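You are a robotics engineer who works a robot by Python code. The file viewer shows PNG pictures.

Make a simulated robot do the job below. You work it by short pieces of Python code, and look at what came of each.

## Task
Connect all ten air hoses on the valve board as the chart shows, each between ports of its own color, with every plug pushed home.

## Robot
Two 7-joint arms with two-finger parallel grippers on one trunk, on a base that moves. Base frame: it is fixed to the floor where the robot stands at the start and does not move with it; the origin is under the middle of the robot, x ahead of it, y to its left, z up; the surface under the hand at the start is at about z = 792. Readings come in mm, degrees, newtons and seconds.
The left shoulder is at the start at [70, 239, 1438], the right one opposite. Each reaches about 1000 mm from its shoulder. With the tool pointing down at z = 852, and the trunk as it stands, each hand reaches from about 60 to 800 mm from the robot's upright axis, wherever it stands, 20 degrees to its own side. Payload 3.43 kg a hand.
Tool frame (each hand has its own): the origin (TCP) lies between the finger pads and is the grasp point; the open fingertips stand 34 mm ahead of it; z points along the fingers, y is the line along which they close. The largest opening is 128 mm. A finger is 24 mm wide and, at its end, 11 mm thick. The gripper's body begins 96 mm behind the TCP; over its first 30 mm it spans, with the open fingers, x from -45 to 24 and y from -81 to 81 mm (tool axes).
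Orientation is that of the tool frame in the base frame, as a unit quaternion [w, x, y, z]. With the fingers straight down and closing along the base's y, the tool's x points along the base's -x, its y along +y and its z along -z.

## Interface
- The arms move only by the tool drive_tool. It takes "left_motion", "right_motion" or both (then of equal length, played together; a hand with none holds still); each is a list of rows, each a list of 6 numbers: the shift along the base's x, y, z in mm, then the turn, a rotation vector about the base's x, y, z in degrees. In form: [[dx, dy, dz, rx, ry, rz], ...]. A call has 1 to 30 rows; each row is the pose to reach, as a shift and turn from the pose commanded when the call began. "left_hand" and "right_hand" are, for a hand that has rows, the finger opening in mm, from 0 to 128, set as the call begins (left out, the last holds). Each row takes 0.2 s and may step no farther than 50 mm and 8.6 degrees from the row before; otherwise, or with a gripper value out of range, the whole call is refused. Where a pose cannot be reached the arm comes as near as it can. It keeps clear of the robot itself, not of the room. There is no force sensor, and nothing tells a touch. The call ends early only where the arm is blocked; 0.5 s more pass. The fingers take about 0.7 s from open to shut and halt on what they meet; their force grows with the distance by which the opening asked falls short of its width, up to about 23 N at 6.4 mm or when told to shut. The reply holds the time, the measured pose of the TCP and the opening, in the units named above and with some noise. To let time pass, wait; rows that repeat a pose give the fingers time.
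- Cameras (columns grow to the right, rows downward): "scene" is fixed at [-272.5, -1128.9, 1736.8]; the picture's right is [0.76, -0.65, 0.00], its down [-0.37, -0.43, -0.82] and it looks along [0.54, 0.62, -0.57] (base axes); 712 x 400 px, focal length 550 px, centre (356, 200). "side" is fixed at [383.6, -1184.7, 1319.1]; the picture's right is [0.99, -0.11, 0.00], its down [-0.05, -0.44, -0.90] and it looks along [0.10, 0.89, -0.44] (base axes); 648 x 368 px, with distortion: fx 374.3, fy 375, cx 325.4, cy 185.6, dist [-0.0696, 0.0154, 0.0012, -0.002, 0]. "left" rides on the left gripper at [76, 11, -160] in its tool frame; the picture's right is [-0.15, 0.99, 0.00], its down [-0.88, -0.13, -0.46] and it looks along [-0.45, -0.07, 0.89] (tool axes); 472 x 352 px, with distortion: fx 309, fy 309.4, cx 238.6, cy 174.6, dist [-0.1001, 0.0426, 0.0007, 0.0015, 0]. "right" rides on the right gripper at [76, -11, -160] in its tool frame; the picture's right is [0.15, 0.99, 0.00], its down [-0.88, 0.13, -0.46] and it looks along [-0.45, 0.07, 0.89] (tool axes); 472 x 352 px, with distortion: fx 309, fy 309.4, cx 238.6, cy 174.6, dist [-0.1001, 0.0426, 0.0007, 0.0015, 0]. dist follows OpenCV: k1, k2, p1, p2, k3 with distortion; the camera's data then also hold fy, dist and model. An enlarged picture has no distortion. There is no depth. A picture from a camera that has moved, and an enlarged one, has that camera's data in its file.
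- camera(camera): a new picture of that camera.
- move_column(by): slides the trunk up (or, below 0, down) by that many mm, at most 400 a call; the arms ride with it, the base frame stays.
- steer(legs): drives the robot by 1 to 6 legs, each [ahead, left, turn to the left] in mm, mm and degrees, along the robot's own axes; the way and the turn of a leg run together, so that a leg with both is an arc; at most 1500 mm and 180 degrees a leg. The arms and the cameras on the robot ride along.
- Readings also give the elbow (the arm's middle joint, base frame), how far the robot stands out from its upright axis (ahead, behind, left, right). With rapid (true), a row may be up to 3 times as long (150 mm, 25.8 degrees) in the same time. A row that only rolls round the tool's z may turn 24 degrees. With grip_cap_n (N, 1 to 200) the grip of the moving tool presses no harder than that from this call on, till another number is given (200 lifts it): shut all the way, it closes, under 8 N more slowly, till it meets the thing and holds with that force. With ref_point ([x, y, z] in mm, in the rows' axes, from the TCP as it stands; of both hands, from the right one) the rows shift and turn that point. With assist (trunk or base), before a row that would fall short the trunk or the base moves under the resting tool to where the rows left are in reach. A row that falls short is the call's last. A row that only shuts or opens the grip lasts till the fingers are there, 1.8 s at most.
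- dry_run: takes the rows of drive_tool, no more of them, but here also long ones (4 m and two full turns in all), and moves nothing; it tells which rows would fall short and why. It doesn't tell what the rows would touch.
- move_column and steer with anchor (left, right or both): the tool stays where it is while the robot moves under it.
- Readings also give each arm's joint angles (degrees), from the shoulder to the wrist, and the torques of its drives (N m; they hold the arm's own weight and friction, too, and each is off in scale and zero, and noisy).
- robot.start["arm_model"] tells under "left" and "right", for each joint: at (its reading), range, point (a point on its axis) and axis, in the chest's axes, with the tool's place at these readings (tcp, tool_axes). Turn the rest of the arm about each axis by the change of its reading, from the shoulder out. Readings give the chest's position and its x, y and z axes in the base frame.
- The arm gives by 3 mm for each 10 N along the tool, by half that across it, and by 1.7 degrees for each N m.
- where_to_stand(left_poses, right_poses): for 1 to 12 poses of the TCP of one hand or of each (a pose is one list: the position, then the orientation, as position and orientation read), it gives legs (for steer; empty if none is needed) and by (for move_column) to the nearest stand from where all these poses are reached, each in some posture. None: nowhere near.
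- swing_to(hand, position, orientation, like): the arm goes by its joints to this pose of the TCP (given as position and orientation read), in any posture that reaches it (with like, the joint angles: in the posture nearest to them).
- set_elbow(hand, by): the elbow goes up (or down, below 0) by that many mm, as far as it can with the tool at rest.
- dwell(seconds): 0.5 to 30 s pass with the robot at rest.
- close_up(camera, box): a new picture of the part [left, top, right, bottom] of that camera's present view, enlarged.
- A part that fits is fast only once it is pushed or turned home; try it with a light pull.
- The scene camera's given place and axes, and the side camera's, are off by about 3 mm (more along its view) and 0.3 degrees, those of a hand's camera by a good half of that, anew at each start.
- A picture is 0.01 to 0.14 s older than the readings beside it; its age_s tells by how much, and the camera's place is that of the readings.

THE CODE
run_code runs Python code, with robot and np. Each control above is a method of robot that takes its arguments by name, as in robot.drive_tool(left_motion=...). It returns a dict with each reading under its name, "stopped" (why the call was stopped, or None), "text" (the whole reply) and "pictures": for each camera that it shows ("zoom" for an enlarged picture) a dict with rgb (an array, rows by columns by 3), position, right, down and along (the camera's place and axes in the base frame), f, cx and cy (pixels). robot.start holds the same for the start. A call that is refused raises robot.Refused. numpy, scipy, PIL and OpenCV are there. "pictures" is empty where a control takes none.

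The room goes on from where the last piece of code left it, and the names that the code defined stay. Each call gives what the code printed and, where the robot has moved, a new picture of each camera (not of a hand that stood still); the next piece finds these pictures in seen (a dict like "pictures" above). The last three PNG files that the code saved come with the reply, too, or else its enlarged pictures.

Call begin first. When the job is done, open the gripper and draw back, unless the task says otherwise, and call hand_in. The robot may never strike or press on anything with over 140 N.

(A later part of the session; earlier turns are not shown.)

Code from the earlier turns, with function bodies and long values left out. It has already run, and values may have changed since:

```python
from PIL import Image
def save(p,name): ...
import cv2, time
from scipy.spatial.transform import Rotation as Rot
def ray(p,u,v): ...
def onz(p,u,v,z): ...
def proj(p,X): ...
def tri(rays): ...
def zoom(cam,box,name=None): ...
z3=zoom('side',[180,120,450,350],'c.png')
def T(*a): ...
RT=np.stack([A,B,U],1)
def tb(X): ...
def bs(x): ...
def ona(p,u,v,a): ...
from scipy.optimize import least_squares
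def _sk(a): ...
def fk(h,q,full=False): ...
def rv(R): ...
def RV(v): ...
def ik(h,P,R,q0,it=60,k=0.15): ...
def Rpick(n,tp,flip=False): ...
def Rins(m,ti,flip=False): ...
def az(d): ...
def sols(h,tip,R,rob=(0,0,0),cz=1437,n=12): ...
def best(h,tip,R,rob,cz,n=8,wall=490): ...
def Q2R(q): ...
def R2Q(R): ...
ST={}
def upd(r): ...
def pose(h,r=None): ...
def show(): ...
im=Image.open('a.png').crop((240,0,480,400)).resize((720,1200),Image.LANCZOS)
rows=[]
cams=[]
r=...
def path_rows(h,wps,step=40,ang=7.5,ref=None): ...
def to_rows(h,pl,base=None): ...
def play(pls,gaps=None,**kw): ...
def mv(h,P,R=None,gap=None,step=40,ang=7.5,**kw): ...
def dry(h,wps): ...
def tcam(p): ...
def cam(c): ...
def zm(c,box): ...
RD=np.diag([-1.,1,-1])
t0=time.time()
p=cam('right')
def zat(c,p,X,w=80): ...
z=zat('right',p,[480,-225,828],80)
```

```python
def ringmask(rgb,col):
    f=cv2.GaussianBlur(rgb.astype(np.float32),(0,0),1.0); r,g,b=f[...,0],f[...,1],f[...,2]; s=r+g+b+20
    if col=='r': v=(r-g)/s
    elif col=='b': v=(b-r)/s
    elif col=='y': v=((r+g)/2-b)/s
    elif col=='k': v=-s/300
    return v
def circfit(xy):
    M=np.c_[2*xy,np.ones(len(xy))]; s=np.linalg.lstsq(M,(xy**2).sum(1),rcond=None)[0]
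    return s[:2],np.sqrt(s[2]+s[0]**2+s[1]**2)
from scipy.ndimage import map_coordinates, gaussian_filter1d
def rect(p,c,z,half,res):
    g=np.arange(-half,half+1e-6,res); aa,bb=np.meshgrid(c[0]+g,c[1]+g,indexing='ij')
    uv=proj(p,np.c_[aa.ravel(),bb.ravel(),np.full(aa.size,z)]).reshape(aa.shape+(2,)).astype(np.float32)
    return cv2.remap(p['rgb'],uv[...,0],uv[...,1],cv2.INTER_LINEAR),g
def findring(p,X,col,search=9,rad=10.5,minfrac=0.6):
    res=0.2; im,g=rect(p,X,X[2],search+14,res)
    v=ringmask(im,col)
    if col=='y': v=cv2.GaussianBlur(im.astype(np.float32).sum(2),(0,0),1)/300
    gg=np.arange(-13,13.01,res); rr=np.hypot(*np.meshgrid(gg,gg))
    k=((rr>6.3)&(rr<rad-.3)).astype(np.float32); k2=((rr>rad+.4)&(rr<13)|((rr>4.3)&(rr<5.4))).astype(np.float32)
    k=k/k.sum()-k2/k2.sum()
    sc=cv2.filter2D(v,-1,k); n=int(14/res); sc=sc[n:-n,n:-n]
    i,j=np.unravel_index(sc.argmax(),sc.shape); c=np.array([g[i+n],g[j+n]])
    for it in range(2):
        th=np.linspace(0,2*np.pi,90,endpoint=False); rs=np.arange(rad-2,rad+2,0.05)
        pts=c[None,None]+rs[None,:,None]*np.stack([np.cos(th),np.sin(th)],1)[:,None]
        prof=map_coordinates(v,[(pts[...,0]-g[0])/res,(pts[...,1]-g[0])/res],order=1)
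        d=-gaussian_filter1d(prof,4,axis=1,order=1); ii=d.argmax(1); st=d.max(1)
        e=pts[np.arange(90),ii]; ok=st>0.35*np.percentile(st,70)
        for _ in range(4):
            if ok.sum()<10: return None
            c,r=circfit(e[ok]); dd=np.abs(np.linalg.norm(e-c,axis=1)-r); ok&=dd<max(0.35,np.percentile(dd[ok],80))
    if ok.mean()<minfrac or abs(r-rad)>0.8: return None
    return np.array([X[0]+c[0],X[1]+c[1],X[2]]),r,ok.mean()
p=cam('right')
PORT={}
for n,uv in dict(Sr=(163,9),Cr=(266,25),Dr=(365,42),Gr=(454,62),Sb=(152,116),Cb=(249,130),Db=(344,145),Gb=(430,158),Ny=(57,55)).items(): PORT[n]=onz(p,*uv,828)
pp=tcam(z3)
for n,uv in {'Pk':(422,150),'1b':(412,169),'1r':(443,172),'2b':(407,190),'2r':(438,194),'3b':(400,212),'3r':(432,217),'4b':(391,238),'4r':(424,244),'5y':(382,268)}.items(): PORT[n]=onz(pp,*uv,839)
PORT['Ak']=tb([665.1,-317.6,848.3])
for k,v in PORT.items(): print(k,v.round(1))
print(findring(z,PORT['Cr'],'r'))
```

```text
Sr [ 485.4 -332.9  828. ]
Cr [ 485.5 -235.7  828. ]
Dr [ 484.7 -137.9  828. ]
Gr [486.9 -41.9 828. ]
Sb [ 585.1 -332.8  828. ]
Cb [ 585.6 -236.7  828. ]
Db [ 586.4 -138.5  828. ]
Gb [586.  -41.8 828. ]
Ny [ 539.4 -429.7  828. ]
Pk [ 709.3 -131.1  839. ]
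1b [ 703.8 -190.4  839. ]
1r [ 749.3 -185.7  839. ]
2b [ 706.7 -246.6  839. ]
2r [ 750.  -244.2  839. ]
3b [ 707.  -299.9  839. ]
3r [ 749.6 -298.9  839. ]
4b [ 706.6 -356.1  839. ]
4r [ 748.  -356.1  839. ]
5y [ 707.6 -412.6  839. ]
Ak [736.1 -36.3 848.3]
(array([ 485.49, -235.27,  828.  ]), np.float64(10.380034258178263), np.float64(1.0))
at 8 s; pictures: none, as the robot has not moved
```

```python
OBS=[]
def camR(p): return Rot.from_matrix(np.stack([p['right'],p['down'],p['along']],1)).as_matrix()
def observe(h,names=None,verbose=True):
    p=cam(h); got=[]; zs=[]
    for n in names or PORT:
        X=PORT[n]
        if (X-p['position'])@p['along']<50: continue
        u,v=proj(p,X)[0]
        if not(15<u<457 and 12<v<245): continue
        z=None
        for zz in zs:
            a,b=proj(zz,X)[0]
            if 60<a<412 and 60<b<292: z=zz
        if z is None: z=zat(h,p,X,118); zs.append(z)
        f=findring(z,X,n[-1],minfrac=0.75)
        if f is None: continue
        Rc=camR(z); d=Rc.T@(f[0]-z['position'])
        OBS.append(dict(h=h,n=n,o=z['position'],R=Rc,xy=d[:2]/d[2],r=f[1],k=ST['t'])); got.append((n,*f[0][:2].round(1).tolist(),round(float(f[1]),2)))
    if verbose: print(h,got)
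observe('right')
for P,R in [([640,-260,1000],RV([0,-10,0])@RD),([640,-330,960],RV([0,0,40])@RV([0,-5,0])@RD),([600,-330,940],RV([0,0,90])@RV([0,-20,0])@RD)]:
    print(dry('right',[(P,R)]))
    if not mv('right',P,R): break
    upd(robot.dwell(seconds=0.5)); observe('right')
show()
```

```text
right [('Cr', 485.5, -235.3, 10.35), ('Dr', 485.8, -138.2, 10.31), ('Gr', 486.2, -41.1, 10.28), ('Sb', 585.1, -332.8, 10.34), ('Cb', 585.5, -235.7, 10.44), ('Gb', 586.3, -41.5, 10.32), ('Ny', 539.7, -429.7, 10.48)]
every row is in reach
right [('Cb', 587.7, -235.8, 10.43), ('Db', 588.3, -138.7, 10.39), ('1r', 758.5, -197.0, 10.32), ('2b', 716.6, -252.5, 10.4), ('2r', 758.1, -252.7, 10.32), ('3b', 716.3, -308.1, 10.39), ('3r', 757.8, -308.4, 10.32), ('Ak', 740.0, -42.3, 10.14)]
right hand would fall short: row 1 (row 1: joint 7 at its end (1 is at the shoulder); short by 4.0 mm and 2.0 degrees; another posture of the arm reaches the last pose; with assist the robot looks for a place from which the rows are in reach)
OFF right [-0.4  6.2  2.7] 2.9
left tcp [ 614.5  261.  1106.5] tip [ 614.4  261.1 1072.5] z [-0.  0. -1.] x [-1.  0.  0.] gap 128.1 q [115. -24. 146. 100.  68.  44. 125.] el [ 447.   84. 1578.]
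right tcp [ 639.6 -323.8  962.7] tip [ 642.3 -322.1  928.9] z [ 0.08  0.05 -1.  ] x [-0.79 -0.6  -0.09] gap 127.9 q [  79.   45. -110.   88.  -99.   57. -171.] el [ 385. -528. 1362.]
robot [3.4 2.8] 0.1 chest z 1433.2 t 12.5
at 12 s; pictures: scene, right, side, 068_zoom.png, 069_zoom.png, 070_zoom.png
```

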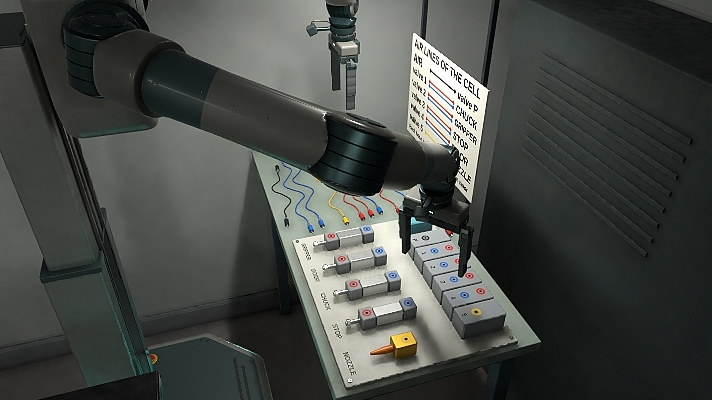

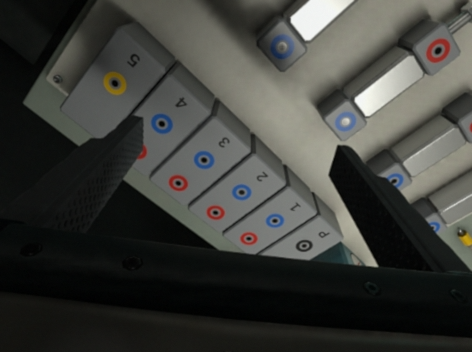

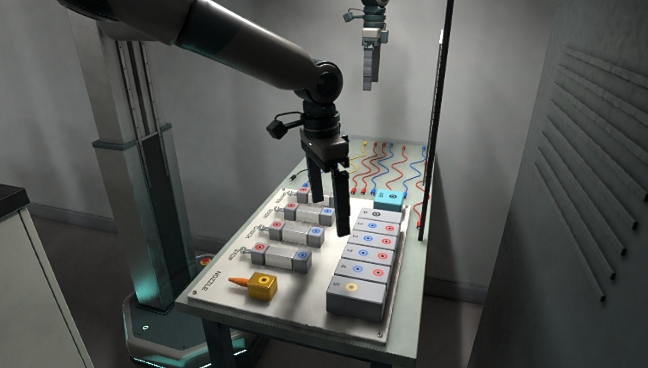

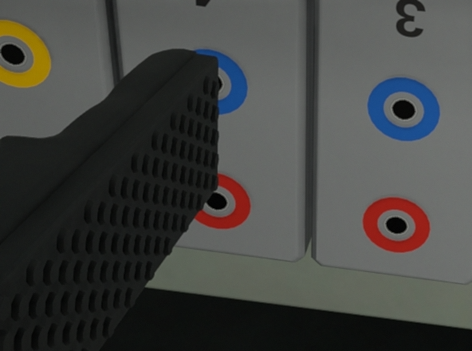

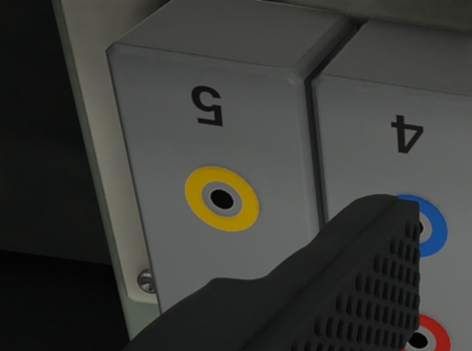

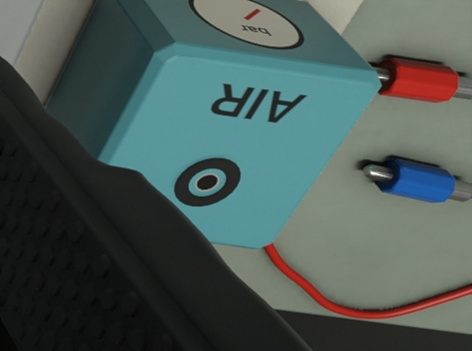

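```python
for i,k in enumerate('1234'):
    PORT[k+'b']=np.array([716.5,-197-55.6*i,839]);PORT[k+'r']=np.array([758,-197-55.6*i,839])
PORT['5y']=np.array([716.,-419.4,839]);PORT['Pk']=np.array([717.,-141.3,839]);PORT['Ak']=np.array([740,-42.3,848.3])
def ringmask(rgb,col):
    f=cv2.GaussianBlur(rgb.astype(np.float32),(0,0),1.0); r,g,b=f[...,0],f[...,1],f[...,2]; s=r+g+b+20
    if col=='r': v=(r-g)/s
    elif col=='b': v=(b-r)/s
    elif col=='y': v=((r+g)/2-b)/s
    elif col=='k': v=-s/300
    return v
import inspect
_fr=findring
def findring(p,X,col,search=9,rad=10.4,minfrac=0.6):
    res=0.2; im,g=rect(p,X,X[2],search+14,res)
    v=ringmask(im,col)
    if col=='y' and X[0]<600: v=cv2.GaussianBlur(im.astype(np.float32).sum(2),(0,0),1)/300
    gg=np.arange(-13,13.01,res); rr=np.hypot(*np.meshgrid(gg,gg))
    k=((rr>6.3)&(rr<rad-.3)).astype(np.float32); k2=((rr>rad+.4)&(rr<13)|((rr>4.3)&(rr<5.4))).astype(np.float32)
    k=k/k.sum()-k2/k2.sum()
    sc=cv2.filter2D(v,-1,k); n=int(14/res); sc=sc[n:-n,n:-n]
    i,j=np.unravel_index(sc.argmax(),sc.shape); c=np.array([g[i+n],g[j+n]])
    for it in range(2):
        th=np.linspace(0,2*np.pi,90,endpoint=False); rs=np.arange(rad-2,rad+2,0.05)
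        pts=c[None,None]+rs[None,:,None]*np.stack([np.cos(th),np.sin(th)],1)[:,None]
        prof=map_coordinates(v,[(pts[...,0]-g[0])/res,(pts[...,1]-g[0])/res],order=1)
        d=-gaussian_filter1d(prof,4,axis=1,order=1); ii=d.argmax(1); st=d.max(1)
        e=pts[np.arange(90),ii]; ok=st>0.35*np.percentile(st,70)
        for _ in range(4):
            if ok.sum()<10: return None
            c,r=circfit(e[ok]); dd=np.abs(np.linalg.norm(e-c,axis=1)-r); ok&=dd<max(0.35,np.percentile(dd[ok],80))
    if ok.mean()<minfrac or abs(r-rad)>0.8: return None
    return np.array([X[0]+c[0],X[1]+c[1],X[2]]),r,ok.mean()
observe('right')
def here(): 
    x=ST['robot x, y, heading']; p=tb([x[0],x[1],0]); return (p[0],p[1],x[2]+22.7),ST['chest position'][2]
for tip,m in [([560,-280,1000],-90),([716,-252,860],-90),([485,-333,860],-90),([716,-420,860],-90),([716,-420,860],-135)]:
    print(tip,m)
    for s in sols('right',tip,Rins(az(m),40),*here())[:4]: print('   ',round(s[0]),s[1].round(),s[2].round())
for tip,m in [([500,150,1000],90),([716,-252,860],90),([485,-333,860],90),([485,-40,860],90),([716,-420,860],135)]:
    print('L',tip,m)
    for s in sols('left',tip,Rins(az(m),40),*here())[:4]: print('   ',round(s[0]),s[1].round(),s[2].round())
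```

```text
right [('Cr', 485.0, -234.0, 10.34), ('Sb', 584.7, -332.0, 10.43), ('Cb', 585.4, -234.7, 10.44), ('1b', 714.5, -194.2, 10.42), ('1r', 756.1, -194.5, 10.33), ('2b', 714.2, -250.0, 10.44), ('2r', 755.8, -250.3, 10.36), ('3b', 713.9, -305.8, 10.47), ('3r', 755.5, -306.0, 10.38), ('4b', 713.5, -361.6, 10.48), ('5y', 713.2, -417.4, 10.52)]
[560, -280, 1000] -90
    46 [ 39.  57. -51.  92. 102. -69. -71.] [ 250. -581. 1250.]
    43 [ 67.  62. -94.  92. 121. -51. -80.] [ 286. -598. 1344.]
    43 [ 35.  55. -44.  92. -81.  72. 109.] [ 245. -574. 1232.]
    38 [  78.   61. -109.   92.  -51.   46.   95.] [ 303. -594. 1376.]
[716, -252, 860] -90
    18 [  51.   15.   -4.   20.   52.  -85. -111.] [ 415. -346. 1199.]
    18 [  53.   20.  -41.   20.   88.  -78. -109.] [ 415. -365. 1209.]
    18 [  57.   23.  -74.   20.  119.  -72. -110.] [ 421. -375. 1225.]
[485, -333, 860] -90
    60 [ 32.  61. -65.  84. -67.  53.  87.] [ 210. -595. 1243.]
    50 [ 18.  55. -40.  84. -80.  65.  91.] [ 178. -574. 1191.]
    40 [ 45.  62. -86.  84. 124. -46. -98.] [ 238. -600. 1277.]
    31 [  8.  41. -11.  84.  82. -84. -89.] [ 150. -512. 1114.]
[716, -420, 860] -90
[716, -420, 860] -135
    54 [ 32.  42. -35.  56.  89. -52. -63.] [ 273. -509. 1170.]
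    44 [  27.   27.    2.   56. -120.   70.  111.] [ 276. -435. 1112.]
    37 [ 28.  20.  18.  56.  46. -78. -75.] [ 292. -393. 1100.]
    30 [  66.   48. -117.   56.  -12.   26.   86.] [ 349. -537. 1300.]
L [500, 150, 1000] 90
    33 [ 63.  56. -91. 111.  96. -43. -48.] [ 307.  581. 1311.]
    33 [ 29.  47. -42. 111.  83. -71. -48.] [ 242.  539. 1173.]
    1 [ 98. -22. 142. 111. 102.  82.  -2.] [ 477.  104. 1463.]
L [716, -252, 860] 90
L [485, -333, 860] 90
    15 [ 47.  -8. -88.  65.  62. -41. -22.] [ 381.  151. 1149.]
    13 [  36.  -10.  -68.   65. -130.   53.  147.] [ 325.  136. 1103.]
    3 [  75.  -20. -140.   65.  110.   -4.  -15.] [ 447.   75. 1308.]
L [485, -40, 860] 90
    41 [ 19.  18. -43.  96.  56. -70. -50.] [ 230.  355. 1050.]
    35 [  14.   13.  -34.   96. -129.   77.  125.] [ 205.  320. 1032.]
    23 [  8.   0. -17.  96.  40. -90. -67.] [ 166.  234. 1014.]
    12 [  77.   19. -135.   96. -141.    5. -152.] [ 469.  360. 1317.]
L [716, -420, 860] 135
at 12 s; pictures: 082_zoom.png, 083_zoom.png, 084_zoom.png
```

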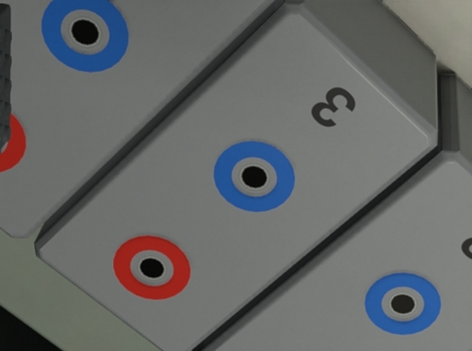

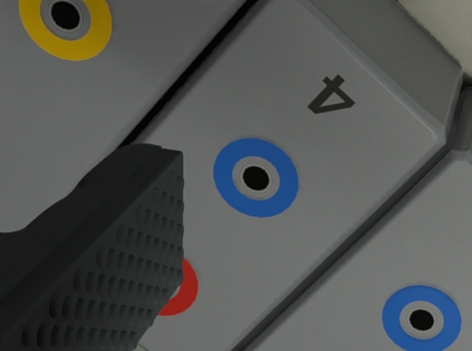

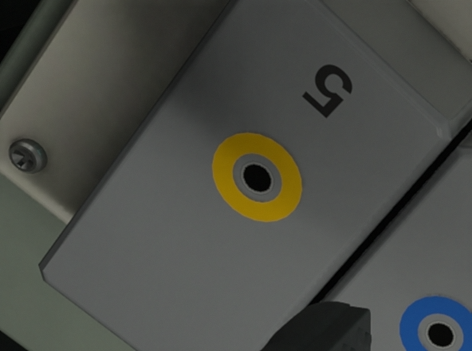

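```python
def chest():
    return tb(ST['chest position']), RT.T@np.array(ST['chest axes']).T
def chest_at(rob,cz):
    Rr=RV([0,0,rob[2]]); return np.array([rob[0],rob[1],cz])+Rr@np.array([4.8,-1.3,0]),Rr
GP=[([0,y,z],r) for y,z,r in [(0,22,14),(0,-10,18),(0,-50,22)]]+[([x,y,z],16) for x in (-30,10) for y in (-68,-25,25,68) for z in (-110,-145)]+[([0,0,-190],48),([88,0,-178],28),([50,0,-190],15)]
GPp=np.array([g[0] for g in GP],float);GPr=np.array([g[1] for g in GP],float)
def spheres(h,q,ch=None):
    o,Rc=ch or chest(); P,R,pts,axs=fk(h,q,True)
    s=[];rad=[]
    for a,b,r,n in [(pts[1],pts[3],68,6),(pts[3],pts[5],55,6)]:
        for t in np.linspace(0,1,n): s.append(a+(b-a)*t); rad.append(r)
    s+=list(P+GPp@R.T); rad+=list(GPr)
    return o+np.array(s)@Rc.T,np.array(rad,float)
BOX={'wall':([-3000,562,0],[3000,900,3000]),'chart':([803,-178,945],[830,258,1258]),'post1':([803,-158,792],[830,-132,2000]),'post2':([803,205,792],[830,235,2000]),
     'table':([368,-500,740],[830,570,792]),'cyl':([440,-450,790],[606,-20,829]),'valve':([675,-450,790],[785,-10,850]),'cab':([-800,-1200,0],[80,-470,1000])}
def clear(h,q,ch=None,skip=()):
    s,r=spheres(h,q,ch); out={}
    for k,(lo,hi) in BOX.items():
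        if k in skip: continue
        d=np.linalg.norm(np.maximum(np.maximum(np.array(lo)-s,s-np.array(hi)),0),axis=1)-r
        out[k]=d.min()
    return out
def armarm(ql,qr,ch=None):
    a,ra=spheres('left',ql,ch);b,rb=spheres('right',qr,ch)
    return (np.linalg.norm(a[:,None]-b[None],axis=2)-ra[:,None]-rb[None]).min()
def qnow(h): return np.array(ST[h+'_joint angles'])
OT={'left':'right','right':'left'}
def chkpath(h,qs,ch=None):
    m={}
    for q in qs:
        c=clear(h,q,ch); c['arm']=armarm(q,qnow('right'),ch) if h=='left' else armarm(qnow('left'),q,ch)
        for k in c: m[k]=min(m.get(k,1e9),c[k])
    return {k:round(v) for k,v in m.items() if v<120}
def qsol(h,P,R,q0,ch=None,**kw):
    o,Rc=ch or chest(); return ik(h,Rc.T@(np.array(P,float)-o),Rc.T@R,q0,**kw)
def chkswing(h,P,R,like,q0=None):
    q,e=qsol(h,P,R,like,k=0); q0=qnow(h) if q0 is None else q0
    return q.round(),round(e,1),chkpath(h,[q0+(q-q0)*t for t in np.linspace(0,1,25)])
def swing(h,P,R,like):
    r=upd(robot.swing_to(hand=h,position=[float(v) for v in bs(P)],orientation=R2Q(RT@R),like=[float(v) for v in like])); return r
def tcp(tip,R): return np.array(tip,float)-34*R[:,2]
mv('right',[480,-300,1060],RV([0,0,10])@RD); show()
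Ri=Rins(az(-90),40)
print(chkswing('right',tcp([520,-250,1030],Ri),Ri,[39,57,-51,92,102,-69,-71]))
Rl=Rins(az(90),40)
for tip in ([500,0,1050],[520,50,1000]):
  for s in sols('left',tip,Rl,*here())[:4]: print('   ',round(s[0]),s[1].round(),s[2].round(),chkswing('left',tcp(tip,Rl),Rl,s[1]))
```

```text
left tcp [ 614.6  261.3 1106.3] tip [ 614.4  261.3 1072.3] z [-0.  0. -1.] x [-1.  0.  0.] gap 128.1 q [115. -24. 146.  99.  67.  44. 126.] el [ 447.   85. 1578.]
right tcp [ 480.4 -302.4 1060.4] tip [ 480.3 -302.4 1026.4] z [-0.  0. -1.] x [-0.98 -0.18  0.  ] gap 127.9 q [  86.   57. -109.  122. -104.   72. -122.] el [ 326. -583. 1409.]
robot [3.4 2.8] 0.1 chest z 1433.9 t 14.0
(array([ 38.,  60., -51., 105., 100., -66., -62.]), np.float64(0.0), {'chart': 82, 'post1': 87})
    28 [ 41.  33. -54. 116.  72. -73. -26.] [ 332.  452. 1163.] (array([ 41.,  33., -53., 116.,  72., -73., -26.]), np.float64(0.0), {'wall': -55, 'post2': 115})
    22 [  33.   27.  -42.  116. -112.   84.  150.] [ 307.  415. 1118.] (array([  33.,   27.,  -41.,  116., -112.,   84.,  150.]), np.float64(0.0), {'wall': -55})
    2 [ 105.   22. -145.  116. -136.    0. -142.] [ 468.  387. 1517.] (array([ 106.,   22., -145.,  116., -136.,   -0., -143.]), np.float64(0.0), {'wall': -28, 'arm': 19})
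    2 [ 105.   22. -145.  116.   22.   -0.   60.] [ 468.  387. 1518.] (array([ 106.,   23., -145.,  116.,   22.,    0.,   60.]), np.float64(0.0), {'wall': -32, 'arm': 31})
    35 [ 29.  31. -39. 109.  71. -80. -41.] [ 280.  443. 1116.] (array([ 29.,  31., -39., 109.,  71., -80., -42.]), np.float64(0.0), {'wall': -55, 'chart': 93, 'post2': 49})
    35 [ 54.  43. -78. 109.  83. -51. -34.] [ 349.  512. 1246.] (array([ 55.,  44., -78., 109.,  83., -51., -35.]), np.float64(0.0), {'wall': -55, 'chart': 119, 'post2': 105})
    8 [  96.   31. -139.  109.  -54.    8.  124.] [ 449.  449. 1449.] (array([  96.,   32., -139.,  109.,  -54.,    9.,  124.]), np.float64(0.0), {'wall': -48, 'arm': 82})
at 14 s; pictures: scene, right, side
```

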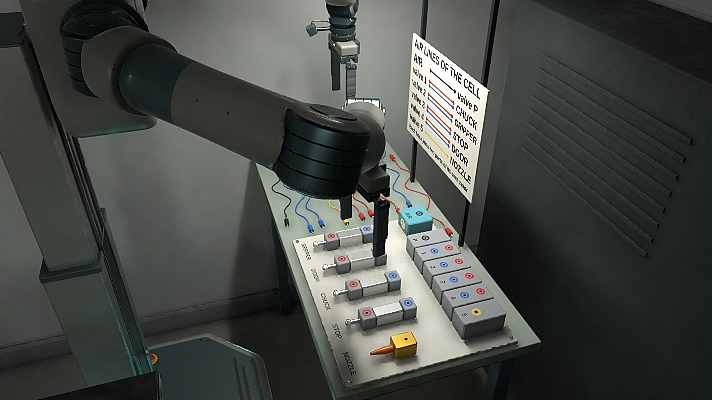

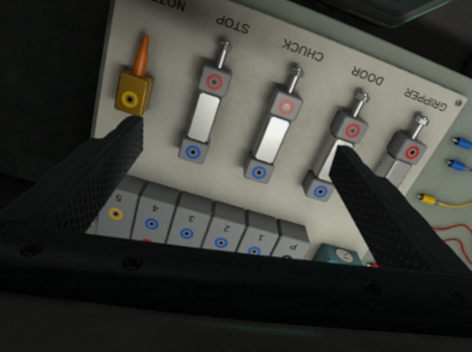

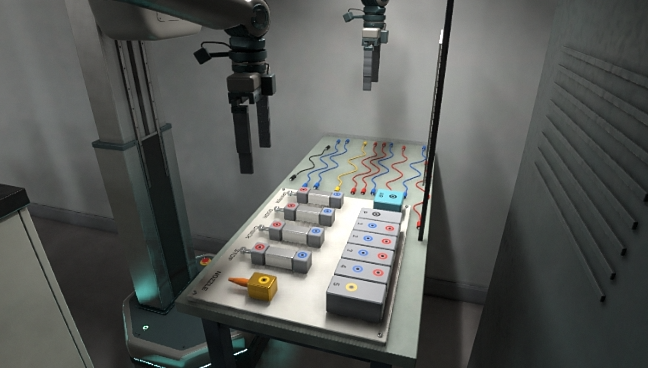

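```python
Pq=tcp([470,-300,1030],Ri)
print(chkswing('right',Pq,Ri,[39,57,-51,92,102,-69,-71]))
r=swing('right',Pq,Ri,[39,57,-51,105,102,-69,-71]); show()
upd(robot.dwell(seconds=0.5)); observe('right')
for tip,m,ti in [([530,-260,900],-90,45),([660,-300,920],-120,45),([640,-200,920],-140,40)]:
    R=Rins(az(m),ti); t=dry('right',[(tcp(tip,R),R)]); print(t)
    if 'every' not in t: continue
    if not mv('right',tcp(tip,R),R): break
    upd(robot.dwell(seconds=0.5)); observe('right'); print(qnow('right'))
show()
```

```text
(array([ 31.,  70., -48., 109., 105., -62., -68.]), np.float64(0.0), {})
left tcp [ 614.5  261.3 1106.4] tip [ 614.4  261.3 1072.4] z [-0.  0. -1.] x [-1.  0.  0.] gap 128.1 q [114. -23. 146.  99.  68.  44. 125.] el [ 448.   89. 1576.]
right tcp [ 469.9 -322.3 1054.8] tip [ 469.8 -300.4 1028.8] z [-0.    0.65 -0.76] x [ 0.   -0.76 -0.65] gap 127.9 q [ 29.  69. -46. 110. 105. -62. -68.] el [ 172. -633. 1300.]
robot [3.4 2.8] 0.1 chest z 1439.4 t 20.2
right [('Cr', 483.8, -237.5, 10.26), ('Dr', 484.3, -140.6, 10.14), ('Gr', 484.9, -43.9, 10.0), ('Db', 584.2, -141.1, 10.2), ('Gb', 584.8, -44.2, 10.09), ('Pk', 713.6, -141.1, 10.41), ('1b', 713.3, -196.6, 10.34), ('Ak', 734.0, -49.8, 10.02)]
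every row is in reach
right [('Cr', 483.5, -231.5, 10.54), ('Dr', 483.9, -132.3, 10.34), ('Gr', 484.4, -32.9, 10.21), ('Cb', 585.2, -232.1, 10.61), ('Db', 585.8, -132.9, 10.41), ('Gb', 586.3, -33.7, 10.29), ('Pk', 718.9, -129.8, 10.75), ('1b', 718.4, -187.3, 10.67)]
[ 27.9  51.6 -48.6  86.3 102.2 -62.  -82.2]
every row is in reach
OFF right [2.8 0.2 1.9] 0.2
left tcp [ 614.4  261.4 1106.3] tip [ 614.4  261.4 1072.3] z [-0.  0. -1.] x [-1.  0.  0.] gap 128.1 q [114. -24. 146.  99.  68.  44. 125.] el [ 448.   86. 1576.]
right tcp [ 650.7 -320.6  945.9] tip [ 662.7 -299.7  921.9] z [ 0.35  0.62 -0.71] x [-0.35 -0.61 -0.71] gap 127.9 q [ 32.  50. -48.  80.  96. -47. -58.] el [ 247. -553. 1201.]
robot [3.4 2.8] 0.1 chest z 1437.0 t 24.0
at 24 s; pictures: scene, right, side, 106_zoom.png, 107_zoom.png, 108_zoom.png
```

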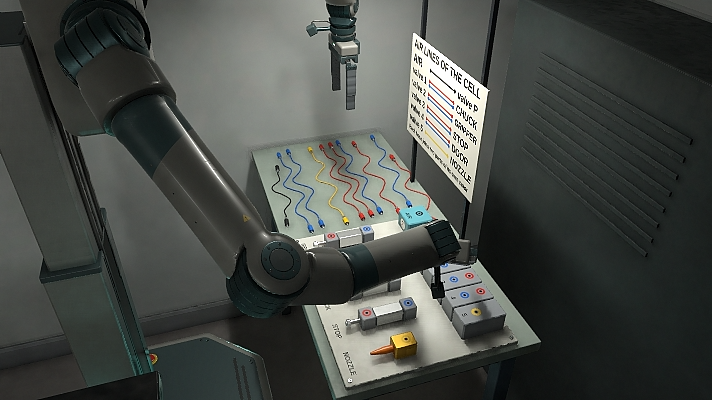

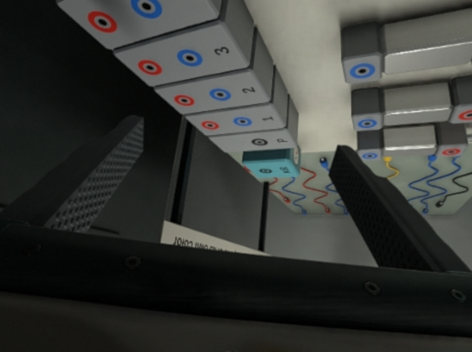

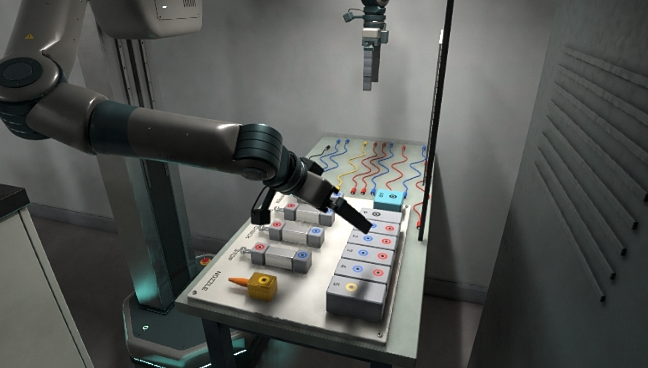

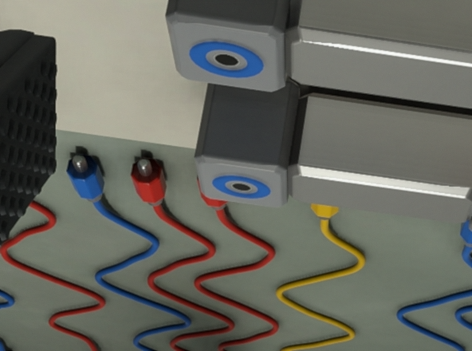

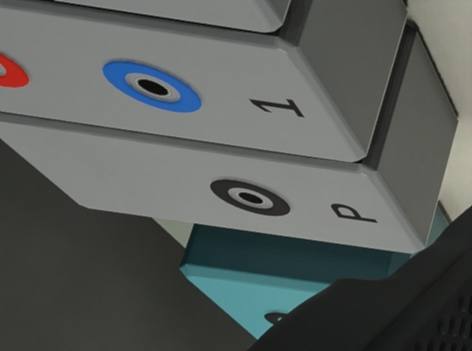

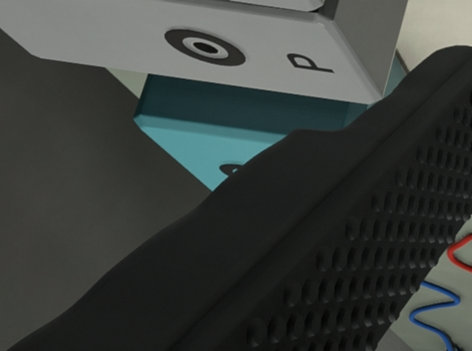

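```python
upd(robot.dwell(seconds=0.5)); observe('right')
CAL={'left':np.zeros(7),'right':np.zeros(7)}
def bundle(hs=('right',),fs=False):
    names=sorted({o['n'] for o in OBS if o['h'] in hs})
    obs=[o for o in OBS if o['h'] in hs]
    grp=lambda n: 0 if n[0] in 'SCDG' else 1 if n=='Ny' else 3 if n=='Ak' else 2
    x0=np.r_[np.zeros(7*len(hs)),np.concatenate([PORT[n][:2] for n in names]),828,828,839,848]
    def un(x):
        c={h:x[7*i:7*i+7] for i,h in enumerate(hs)}; k=7*len(hs)
        return c,{n:np.r_[x[k+2*i:k+2*i+2],x[-4+grp(n)]] for i,n in enumerate(names)}
    def res(x):
        c,Pn=un(x); e=[]
        for o in obs:
            cc=c[o['h']]; R=o['R']@RV(cc[3:6]); t=o['o']+o['R']@cc[:3]; d=R.T@(Pn[o['n']]-t)
            e.append((d[:2]/d[2]*(1+cc[6]/100)-o['xy'])*d[2])
        pr=[np.r_[c[h][:3]/2,c[h][3:6]/.2,c[h][6]/(1 if fs else 1e-3)]*0.2 for h in hs]
        return np.r_[np.concatenate(e),np.concatenate(pr),(x[-4:]-[828,828,839,848])/5*.2]
    s=least_squares(res,x0,loss='soft_l1',f_scale=0.3); c,Pn=un(s.x); e=res(s.x)[:2*len(obs)].reshape(-1,2)
    print('rms',np.sqrt((e**2).sum(1).mean()).round(2),'max',np.abs(e).max().round(2),c,s.x[-4:])
    for k in sorted({o['k'] for o in obs}):
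        ii=[i for i,o in enumerate(obs) if o['k']==k]; print('  ',k,obs[ii[0]]['h'],len(ii),e[ii].mean(0),e[ii].std(0))
    return c,Pn
c,Pn=bundle(); bundle(fs=True)
for n in Pn: print(n,Pn[n])
```

```text
right [('Gr', 484.6, -39.3, 10.09), ('Cb', 584.2, -235.0, 10.46), ('Db', 584.7, -137.2, 10.28), ('Gb', 585.2, -39.7, 10.16), ('Pk', 715.1, -134.5, 10.57), ('1b', 714.8, -190.9, 10.48), ('1r', 756.9, -191.0, 10.35), ('2b', 714.5, -247.3, 10.54), ('2r', 756.6, -247.5, 10.43), ('3b', 714.2, -303.8, 10.67), ('3r', 756.3, -303.9, 10.5), ('4r', 756.0, -360.4, 10.62), ('Ak', 734.8, -52.1, 9.91)]
rms 1.0 max 2.25 {'right': array([-1.68, -2.15, -0.78, -0.33, -0.22, -0.03, -0.  ])} [831.54 828.   844.58 845.58]
   7.7 right 7 [-0.11  1.11] [0.11 0.57]
   10.4 right 8 [ 0.35 -0.37] [0.22 0.07]
   12.5 right 11 [ 0.01 -0.27] [0.23 0.18]
   20.7 right 8 [-0.39  0.43] [0.32 0.39]
   22.6 right 8 [ 0.53 -1.58] [0.47 0.5 ]
   24.5 right 13 [-0.1   0.63] [0.24 0.45]
rms 0.99 max 2.22 {'right': array([-2.09, -2.24,  0.21, -0.36, -0.16, -0.04, -0.33])} [831.8  828.   844.63 845.72]
   7.7 right 7 [-0.12  1.03] [0.12 0.54]
   10.4 right 8 [ 0.37 -0.37] [0.24 0.08]
   12.5 right 11 [ 0.02 -0.28] [0.25 0.2 ]
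   20.7 right 8 [-0.39  0.4 ] [0.37 0.35]
   22.6 right 8 [ 0.55 -1.57] [0.52 0.49]
   24.5 right 13 [-0.11  0.62] [0.22 0.45]
1b [ 713.22 -200.71  844.58]
1r [ 754.51 -200.88  844.58]
2b [ 713.12 -255.5   844.58]
2r [ 754.08 -255.65  844.58]
3b [ 712.67 -310.23  844.58]
3r [ 753.68 -310.43  844.58]
4b [ 712.4  -364.59  844.58]
4r [ 751.49 -366.19  844.58]
5y [ 711.91 -419.38  844.58]
Ak [741.77 -43.34 845.58]
Cb [ 586.74 -238.98  831.54]
Cr [ 487.63 -238.39  831.54]
Db [ 587.43 -143.55  831.54]
Dr [ 487.5  -142.65  831.54]
Gb [587.81 -46.8  831.54]
Gr [488.72 -46.74 831.54]
Ny [ 539.52 -432.91  828.  ]
Pk [ 713.48 -146.52  844.58]
Sb [ 585.79 -334.96  831.54]
at 25 s; pictures: scene, side, 121_zoom.png, 122_zoom.png, 123_zoom.png
```

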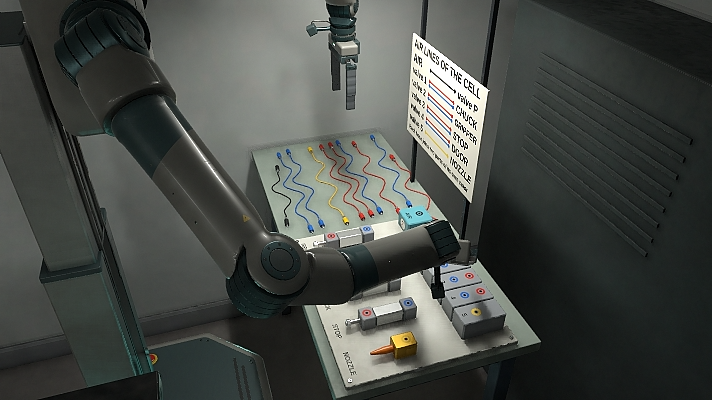

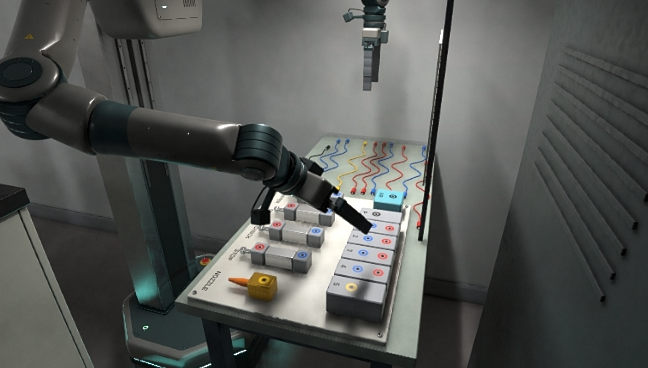

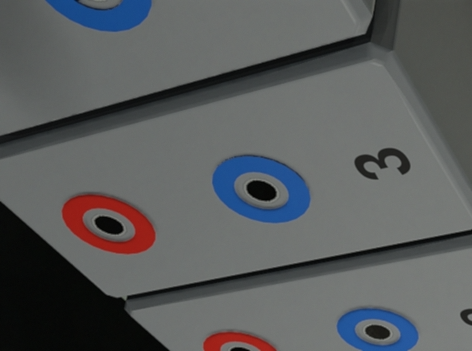

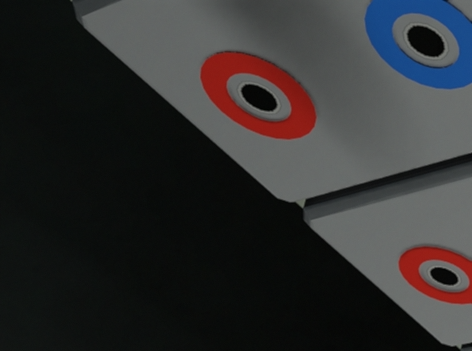

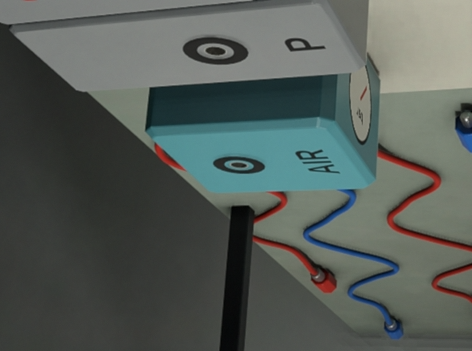

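```python
def bundle(hs=('right',),sp=0.6,sa=0.12):
    names=sorted({o['n'] for o in OBS if o['h'] in hs})
    obs=[o for o in OBS if o['h'] in hs]; ks=sorted({(o['h'],o['k']) for o in obs})
    grp=lambda n: 0 if n[0] in 'SCDG' else 1 if n=='Ny' else 3 if n=='Ak' else 2
    x0=np.r_[np.zeros(6*len(hs)+6*len(ks)),np.concatenate([PORT[n][:2] for n in names]),830,830,843,850]
    def un(x):
        c={h:x[6*i:6*i+6] for i,h in enumerate(hs)}; k=6*len(hs); vw={kk:x[k+6*i:k+6*i+6] for i,kk in enumerate(ks)}; k+=6*len(ks)
        return c,vw,{n:np.r_[x[k+2*i:k+2*i+2],x[-4+grp(n)]] for i,n in enumerate(names)}
    def res(x):
        c,vw,Pn=un(x); e=[]; RR={kk:RV(c[kk[0]][3:]+vw[kk][3:]) for kk in ks}
        for o in obs:
            kk=(o['h'],o['k']); R=o['R']@RR[kk]; t=o['o']+o['R']@(c[o['h']][:3]+vw[kk][:3]); d=R.T@(Pn[o['n']]-t)
            e.append((d[:2]/d[2]-o['xy'])*d[2]/0.12)
        pr=[np.r_[c[h][:3]/2,c[h][3:6]/.2] for h in hs]+[np.r_[vw[k][:3]/sp,vw[k][3:]/sa] for k in ks]
        return np.r_[np.concatenate(e),np.concatenate(pr),(x[-4:]-[830,830,843,850])/5]
    s=least_squares(res,x0,loss='soft_l1',f_scale=2); c,vw,Pn=un(s.x); e=res(s.x)[:2*len(obs)].reshape(-1,2)*.12
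    print('rms',np.sqrt((e**2).sum(1).mean()).round(2),'max',np.abs(e).max().round(2),c,s.x[-4:])
    for k in ks: print('  ',k,vw[k])
    for o,ee in zip(obs,e):
        if np.abs(ee).max()>0.5: print('outl',o['n'],o['k'],ee)
    return c,Pn
c,Pn=bundle()
for n in Pn: print(n,Pn[n])
mv('right',tcp([520,-330,1050],Ri),Ri); show()
z=zm('scene',[130,230,400,400]); Image.fromarray(np.clip((z['rgb']/255.)**0.5*300,0,255).astype(np.uint8)).save('a.png')
z=zm('side',[0,170,350,368]); Image.fromarray(np.clip((z['rgb']/255.)**0.5*300,0,255).astype(np.uint8)).save('b.png')
```

```text
rms 0.03 max 0.07 {'right': array([-2.08, -0.44, -0.56,  0.02,  0.  , -0.01])} [829.86 830.   843.94 844.03]
   ('right', 7.7) [-0.13  0.43 -0.05 -0.08 -0.04  0.08]
   ('right', 10.4) [ 0.02 -0.3  -0.38  0.07  0.05 -0.02]
   ('right', 12.5) [-0.06 -0.44  0.08 -0.   -0.   -0.06]
   ('right', 20.7) [-0.75  0.8   0.34 -0.08  0.01  0.01]
   ('right', 22.6) [ 0.66 -0.92 -0.53  0.13  0.01 -0.03]
   ('right', 24.5) [ 0.05  0.34  0.47 -0.02 -0.02  0.01]
1b [ 712.68 -200.04  843.94]
1r [ 753.53 -200.24  843.94]
2b [ 712.42 -254.79  843.94]
2r [ 753.25 -254.99  843.94]
3b [ 712.12 -309.57  843.94]
3r [ 752.99 -309.75  843.94]
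4b [ 711.91 -364.31  843.94]
4r [ 752.62 -364.58  843.94]
5y [ 711.61 -419.13  843.94]
Ak [741.42 -40.91 844.03]
Cb [ 586.04 -238.15  829.86]
Cr [ 486.4  -237.63  829.86]
Db [ 586.56 -141.44  829.86]
Dr [ 486.93 -141.    829.86]
Gb [587.07 -44.8  829.86]
Gr [487.45 -44.41 829.86]
Ny [ 540.17 -431.15  830.  ]
Pk [ 713.   -145.23  843.94]
Sb [ 585.5  -334.77  829.86]
left tcp [ 614.4  261.4 1106.4] tip [ 614.4  261.4 1072.4] z [-0.  0. -1.] x [-1.  0.  0.] gap 128.1 q [114. -23. 146.  99.  68.  44. 125.] el [ 448.   86. 1576.]
right tcp [ 519.6 -352.3 1074. ] tip [ 519.7 -330.5 1047.9] z [ 0.    0.64 -0.77] x [-0.   -0.77 -0.64] gap 127.9 q [ 34.  66. -44. 100. 107. -70. -71.] el [ 198. -623. 1292.]
robot [3.4 2.8] 0.1 chest z 1437.2 t 26.1
at 26 s; pictures: scene, right, side, a.png, b.png
```

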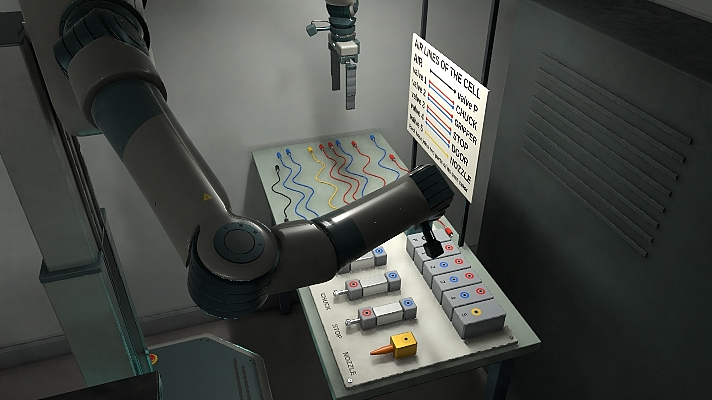

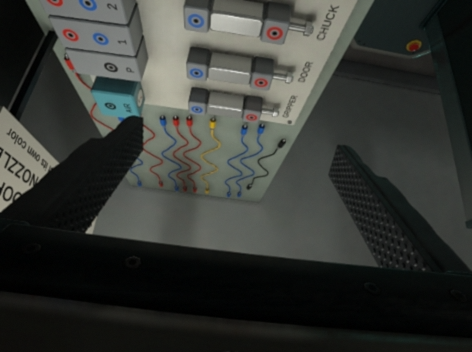

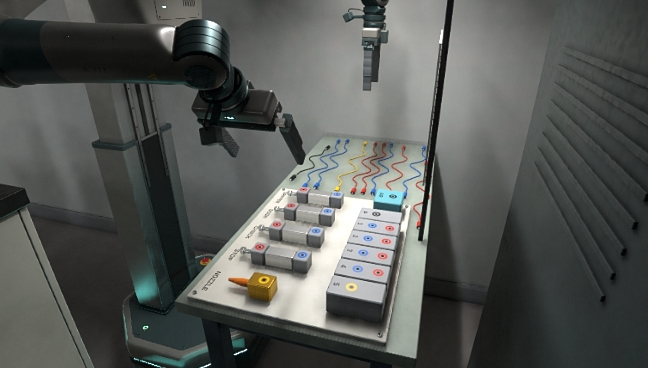

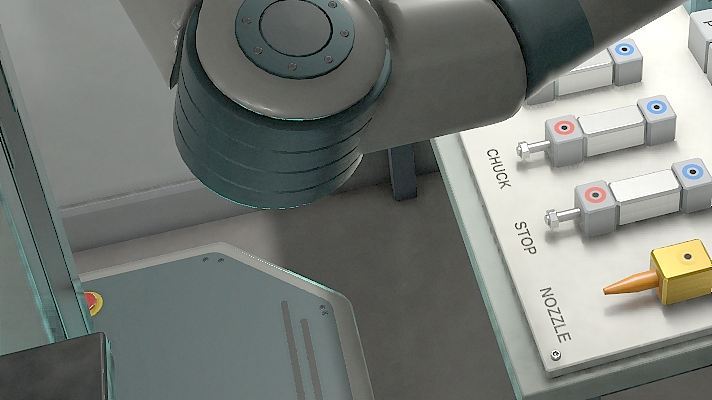

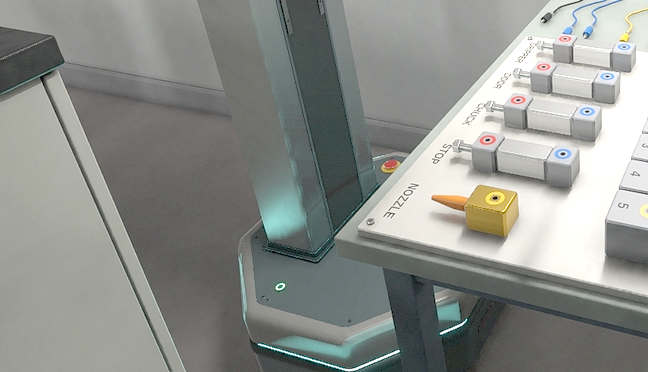

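```python
for n in Pn: PORT[n]=Pn[n]
CAL['right']=c['right']
def goto(a,b,hd=0,**kw):
    (a0,b0,h0),_=here(); d=RV([0,0,-h0])@np.array([a-a0,b-b0,0])
    r=upd(robot.steer(legs=[[float(d[0]),float(d[1]),float(hd-h0)]],**kw)); print('base',np.round(here()[0],1),ST['stands out']); return r
goto(0,-120)
Rl=Rins(az(90),40)
for tip in ([520,-100,1050],[560,-50,1050],[600,-50,1050]):
  for s in sols('left',tip,Rl,*here())[:3]: print(tip,round(s[0]),s[1].round(),s[2].round(),chkswing('left',tcp(tip,Rl),Rl,s[1]))
```

```text
base [  -4.3 -119.3   -0.3] [676.0, 299.0, 345.0, 705.0]
[520, -100, 1050] 33 [  76.   41. -101.  111.   90.  -38.  -26.] [ 400.  376. 1350.] (array([  76.,   42., -101.,  112.,   90.,  -38.,  -26.]), np.float64(0.0), {'wall': -22})
[520, -100, 1050] 33 [ 35.  29. -41. 111.  71. -82. -34.] [ 307.  306. 1135.] (array([ 35.,  29., -41., 112.,  72., -82., -35.]), np.float64(0.0), {'wall': -22, 'post1': 115, 'post2': 106})
[520, -100, 1050] 33 [ 54.  40. -70. 111.  81. -59. -28.] [ 356.  368. 1240.] (array([ 54.,  40., -70., 112.,  81., -59., -29.]), np.float64(0.0), {'wall': -22, 'post1': 119})
[560, -50, 1050] 40 [ 55.  43. -69. 104.  89. -60. -40.] [ 349.  388. 1257.] (array([ 55.,  43., -69., 104.,  90., -60., -40.]), np.float64(0.0), {'wall': -22, 'chart': 116, 'post1': 93})
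[560, -50, 1050] 36 [  82.   44. -107.  104.  -73.   36.  136.] [ 395.  391. 1381.] (array([  82.,   44., -107.,  104.,  -73.,   36.,  135.]), np.float64(0.0), {'wall': -22})
[560, -50, 1050] 31 [  36.   31.  -37.  104. -104.   84.  137.] [ 309.  322. 1146.] (array([  36.,   31.,  -36.,  104., -104.,   84.,  137.]), np.float64(0.0), {'wall': -16})
[600, -50, 1050] 38 [ 44.  33. -47.  96.  82. -77. -46.] [ 344.  333. 1188.] (array([ 44.,  33., -46.,  96.,  82., -77., -46.]), np.float64(0.0), {'wall': -22, 'chart': 73, 'post1': 89, 'post2': 56})
[600, -50, 1050] 20 [  95.   35. -127.   96.  -44.   27.  113.] [ 431.  346. 1448.] (array([  95.,   36., -127.,   96.,  -44.,   27.,  113.]), np.float64(0.0), {'wall': -22, 'chart': 99, 'post1': 105})
at 28 s; pictures: scene, right, left, side
```

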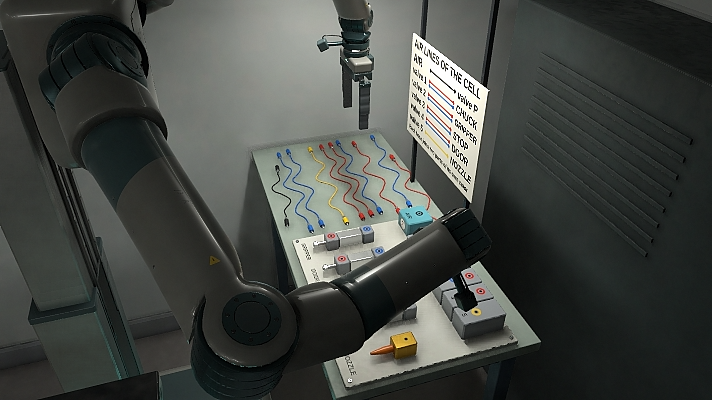

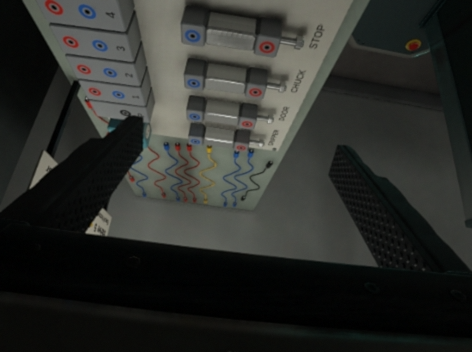

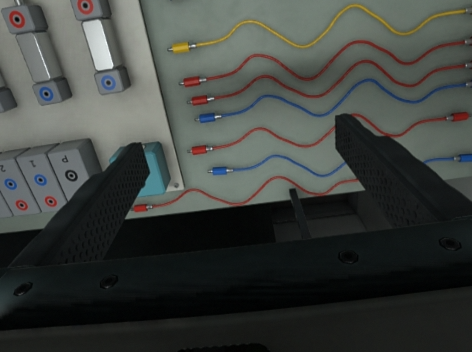

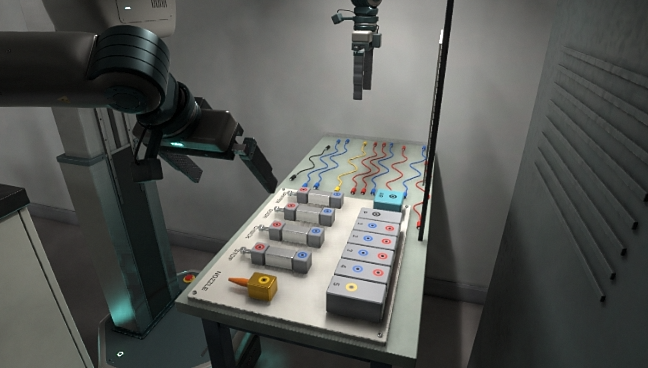

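```python
W=[qnow('left'),[100,-15,140,65,68,25,90],[88,-10,140,35,68,15,60],[80,-5,80,35,70,15,40],[70,0,20,35,75,-15,20],[58,15,-40,40,80,-30,-10],[48,28,-47,70,82,-55,-30],[44,33,-47,96,82,-77,-46]]
W=[np.array(w,float) for w in W]
for a in [-250,-320]:
    ch=chest_at((a,-120,0),1437)
    for q0,q1 in zip(W[:-1],W[1:]):
        P,R=fk('left',q1); print(a,q1,(ch[0]+P).round(),chkpath('left',[q0+(q1-q0)*t for t in np.linspace(0,1,10)],ch))
    print(clear('right',qnow('right'),ch))
```

```text
-250 [100. -15. 140.  65.  68.  25.  90.] [ 596.  212. 1102.] {}
-250 [ 88. -10. 140.  35.  68.  15.  60.] [ 723.  142. 1106.] {'chart': 49, 'post2': 74}
-250 [80. -5. 80. 35. 70. 15. 40.] [ 731.  392. 1284.] {'chart': 47, 'post2': 47}
-250 [ 70.   0.  20.  35.  75. -15.  20.] [ 791.  173. 1426.] {'chart': 106, 'post2': -14}
-250 [ 58.  15. -40.  40.  80. -30. -10.] [ 704.   49. 1107.] {'chart': 10, 'post2': 20}
-250 [ 48.  28. -47.  70.  82. -55. -30.] [ 520.   13. 1040.] {'chart': 68}
-250 [ 44.  33. -47.  96.  82. -77. -46.] [ 350.  -27. 1070.] {}
{'wall': np.float64(852.9000001267582), 'chart': np.float64(563.5864458526714), 'post1': np.float64(575.4779851136747), 'post2': np.float64(836.8567920296998), 'table': np.float64(275.1503842810174), 'cyl': np.float64(277.38831746777373), 'valve': np.float64(447.20076791007307), 'cab': np.float64(179.34814988506176)}
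-320 [100. -15. 140.  65.  68.  25.  90.] [ 526.  212. 1102.] {}
-320 [ 88. -10. 140.  35.  68.  15.  60.] [ 653.  142. 1106.] {'chart': 119}
-320 [80. -5. 80. 35. 70. 15. 40.] [ 661.  392. 1284.] {'chart': 117, 'post2': 117}
-320 [ 70.   0.  20.  35.  75. -15.  20.] [ 721.  173. 1426.] {'post2': 48}
-320 [ 58.  15. -40.  40.  80. -30. -10.] [ 634.   49. 1107.] {'chart': 79, 'post2': 55}
-320 [ 48.  28. -47.  70.  82. -55. -30.] [ 450.   13. 1040.] {}
-320 [ 44.  33. -47.  96.  82. -77. -46.] [ 280.  -27. 1070.] {}
{'wall': np.float64(852.9000001267582), 'chart': np.float64(621.7472180040309), 'post1': np.float64(632.5732593392065), 'post2': np.float64(882.707386369957), 'table': np.float64(306.6786568470491), 'cyl': np.float64(323.95562990438185), 'valve': np.float64(507.9830269981974), 'cab': np.float64(118.32619135081183)}
at 28 s; pictures: none, as the robot has not moved
```

```python
upd(robot.dwell(seconds=0.5)); observe('left')
HZ=[zm('left',[130,0,330,149]),zm('left',[110,100,310,249])]
goto(-400,-100)
for w in W[1:]:
    o,Rc=chest(); P,R=fk('left',w)
    print(chkpath('left',[qnow('left')+(w-qnow('left'))*t for t in np.linspace(0,1,10)]))
    r=swing('left',o+Rc@P,Rc@R,w); print(w,qnow('left'),ST['t'])
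    if r['stopped'] or np.abs(qnow('left')-w).max()>25: break
show()
```

```text
left [('Dr', 483.6, -135.8, 10.2), ('Db', 583.2, -136.9, 10.24), ('Gb', 584.1, -40.4, 10.3), ('Pk', 709.6, -141.2, 10.31), ('1b', 709.0, -195.9, 10.18), ('1r', 749.8, -196.4, 10.08), ('2r', 749.2, -251.0, 10.07)]
base [-400.8 -106.2    0.2] [674.0, 299.0, 344.0, 706.0]
{}
[100. -15. 140.  65.  68.  25.  90.] [100.5 -15.7 139.2  66.8  71.7  25.4  86.7] 34.4
{}
[ 88. -10. 140.  35.  68.  15.  60.] [ 90.1 -10.  144.   38.3  69.6  13.4  54.6] 36.9
{}
[80. -5. 80. 35. 70. 15. 40.] [80.6 -6.3 82.4 38.2 73.8 13.8 33.7] 39.6
{}
[ 70.   0.  20.  35.  75. -15.  20.] [ 69.1  -1.   22.1  39.3  64.1 -16.8  29.3] 43.3
{}
[ 58.  15. -40.  40.  80. -30. -10.] [ 56.2  15.3 -36.6  43.6  74.6 -31.7  -6.8] 46.7
{}
[ 48.  28. -47.  70.  82. -55. -30.] [ 47.8  28.6 -47.2  71.4  82.  -54.7 -29.3] 49.3
{}
[ 44.  33. -47.  96.  82. -77. -46.] [ 44.   33.7 -47.3  97.3  82.  -76.4 -45. ] 50.9
left tcp [ 201.4  -11.8 1070.2] tip [ 201.2  -33.5 1044. ] z [-0.   -0.64 -0.77] x [-0.01  0.77 -0.64] gap 128.1 q [ 44.  34. -47.  97.  82. -76. -45.] el [ -58.  349. 1190.]
right tcp [ 122.5 -454.3 1074.4] tip [ 122.5 -432.5 1048.3] z [-0.    0.64 -0.77] x [ 0.   -0.77 -0.64] gap 127.9 q [ 34.  66. -44. 100. 107. -70. -72.] el [-194. -730. 1291.]
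robot [-400.6 -106.2] 0.2 chest z 1437.8 t 50.9
at 51 s; pictures: scene, right, left, side, 138_zoom.png, 139_zoom.png, 140_zoom.png
```

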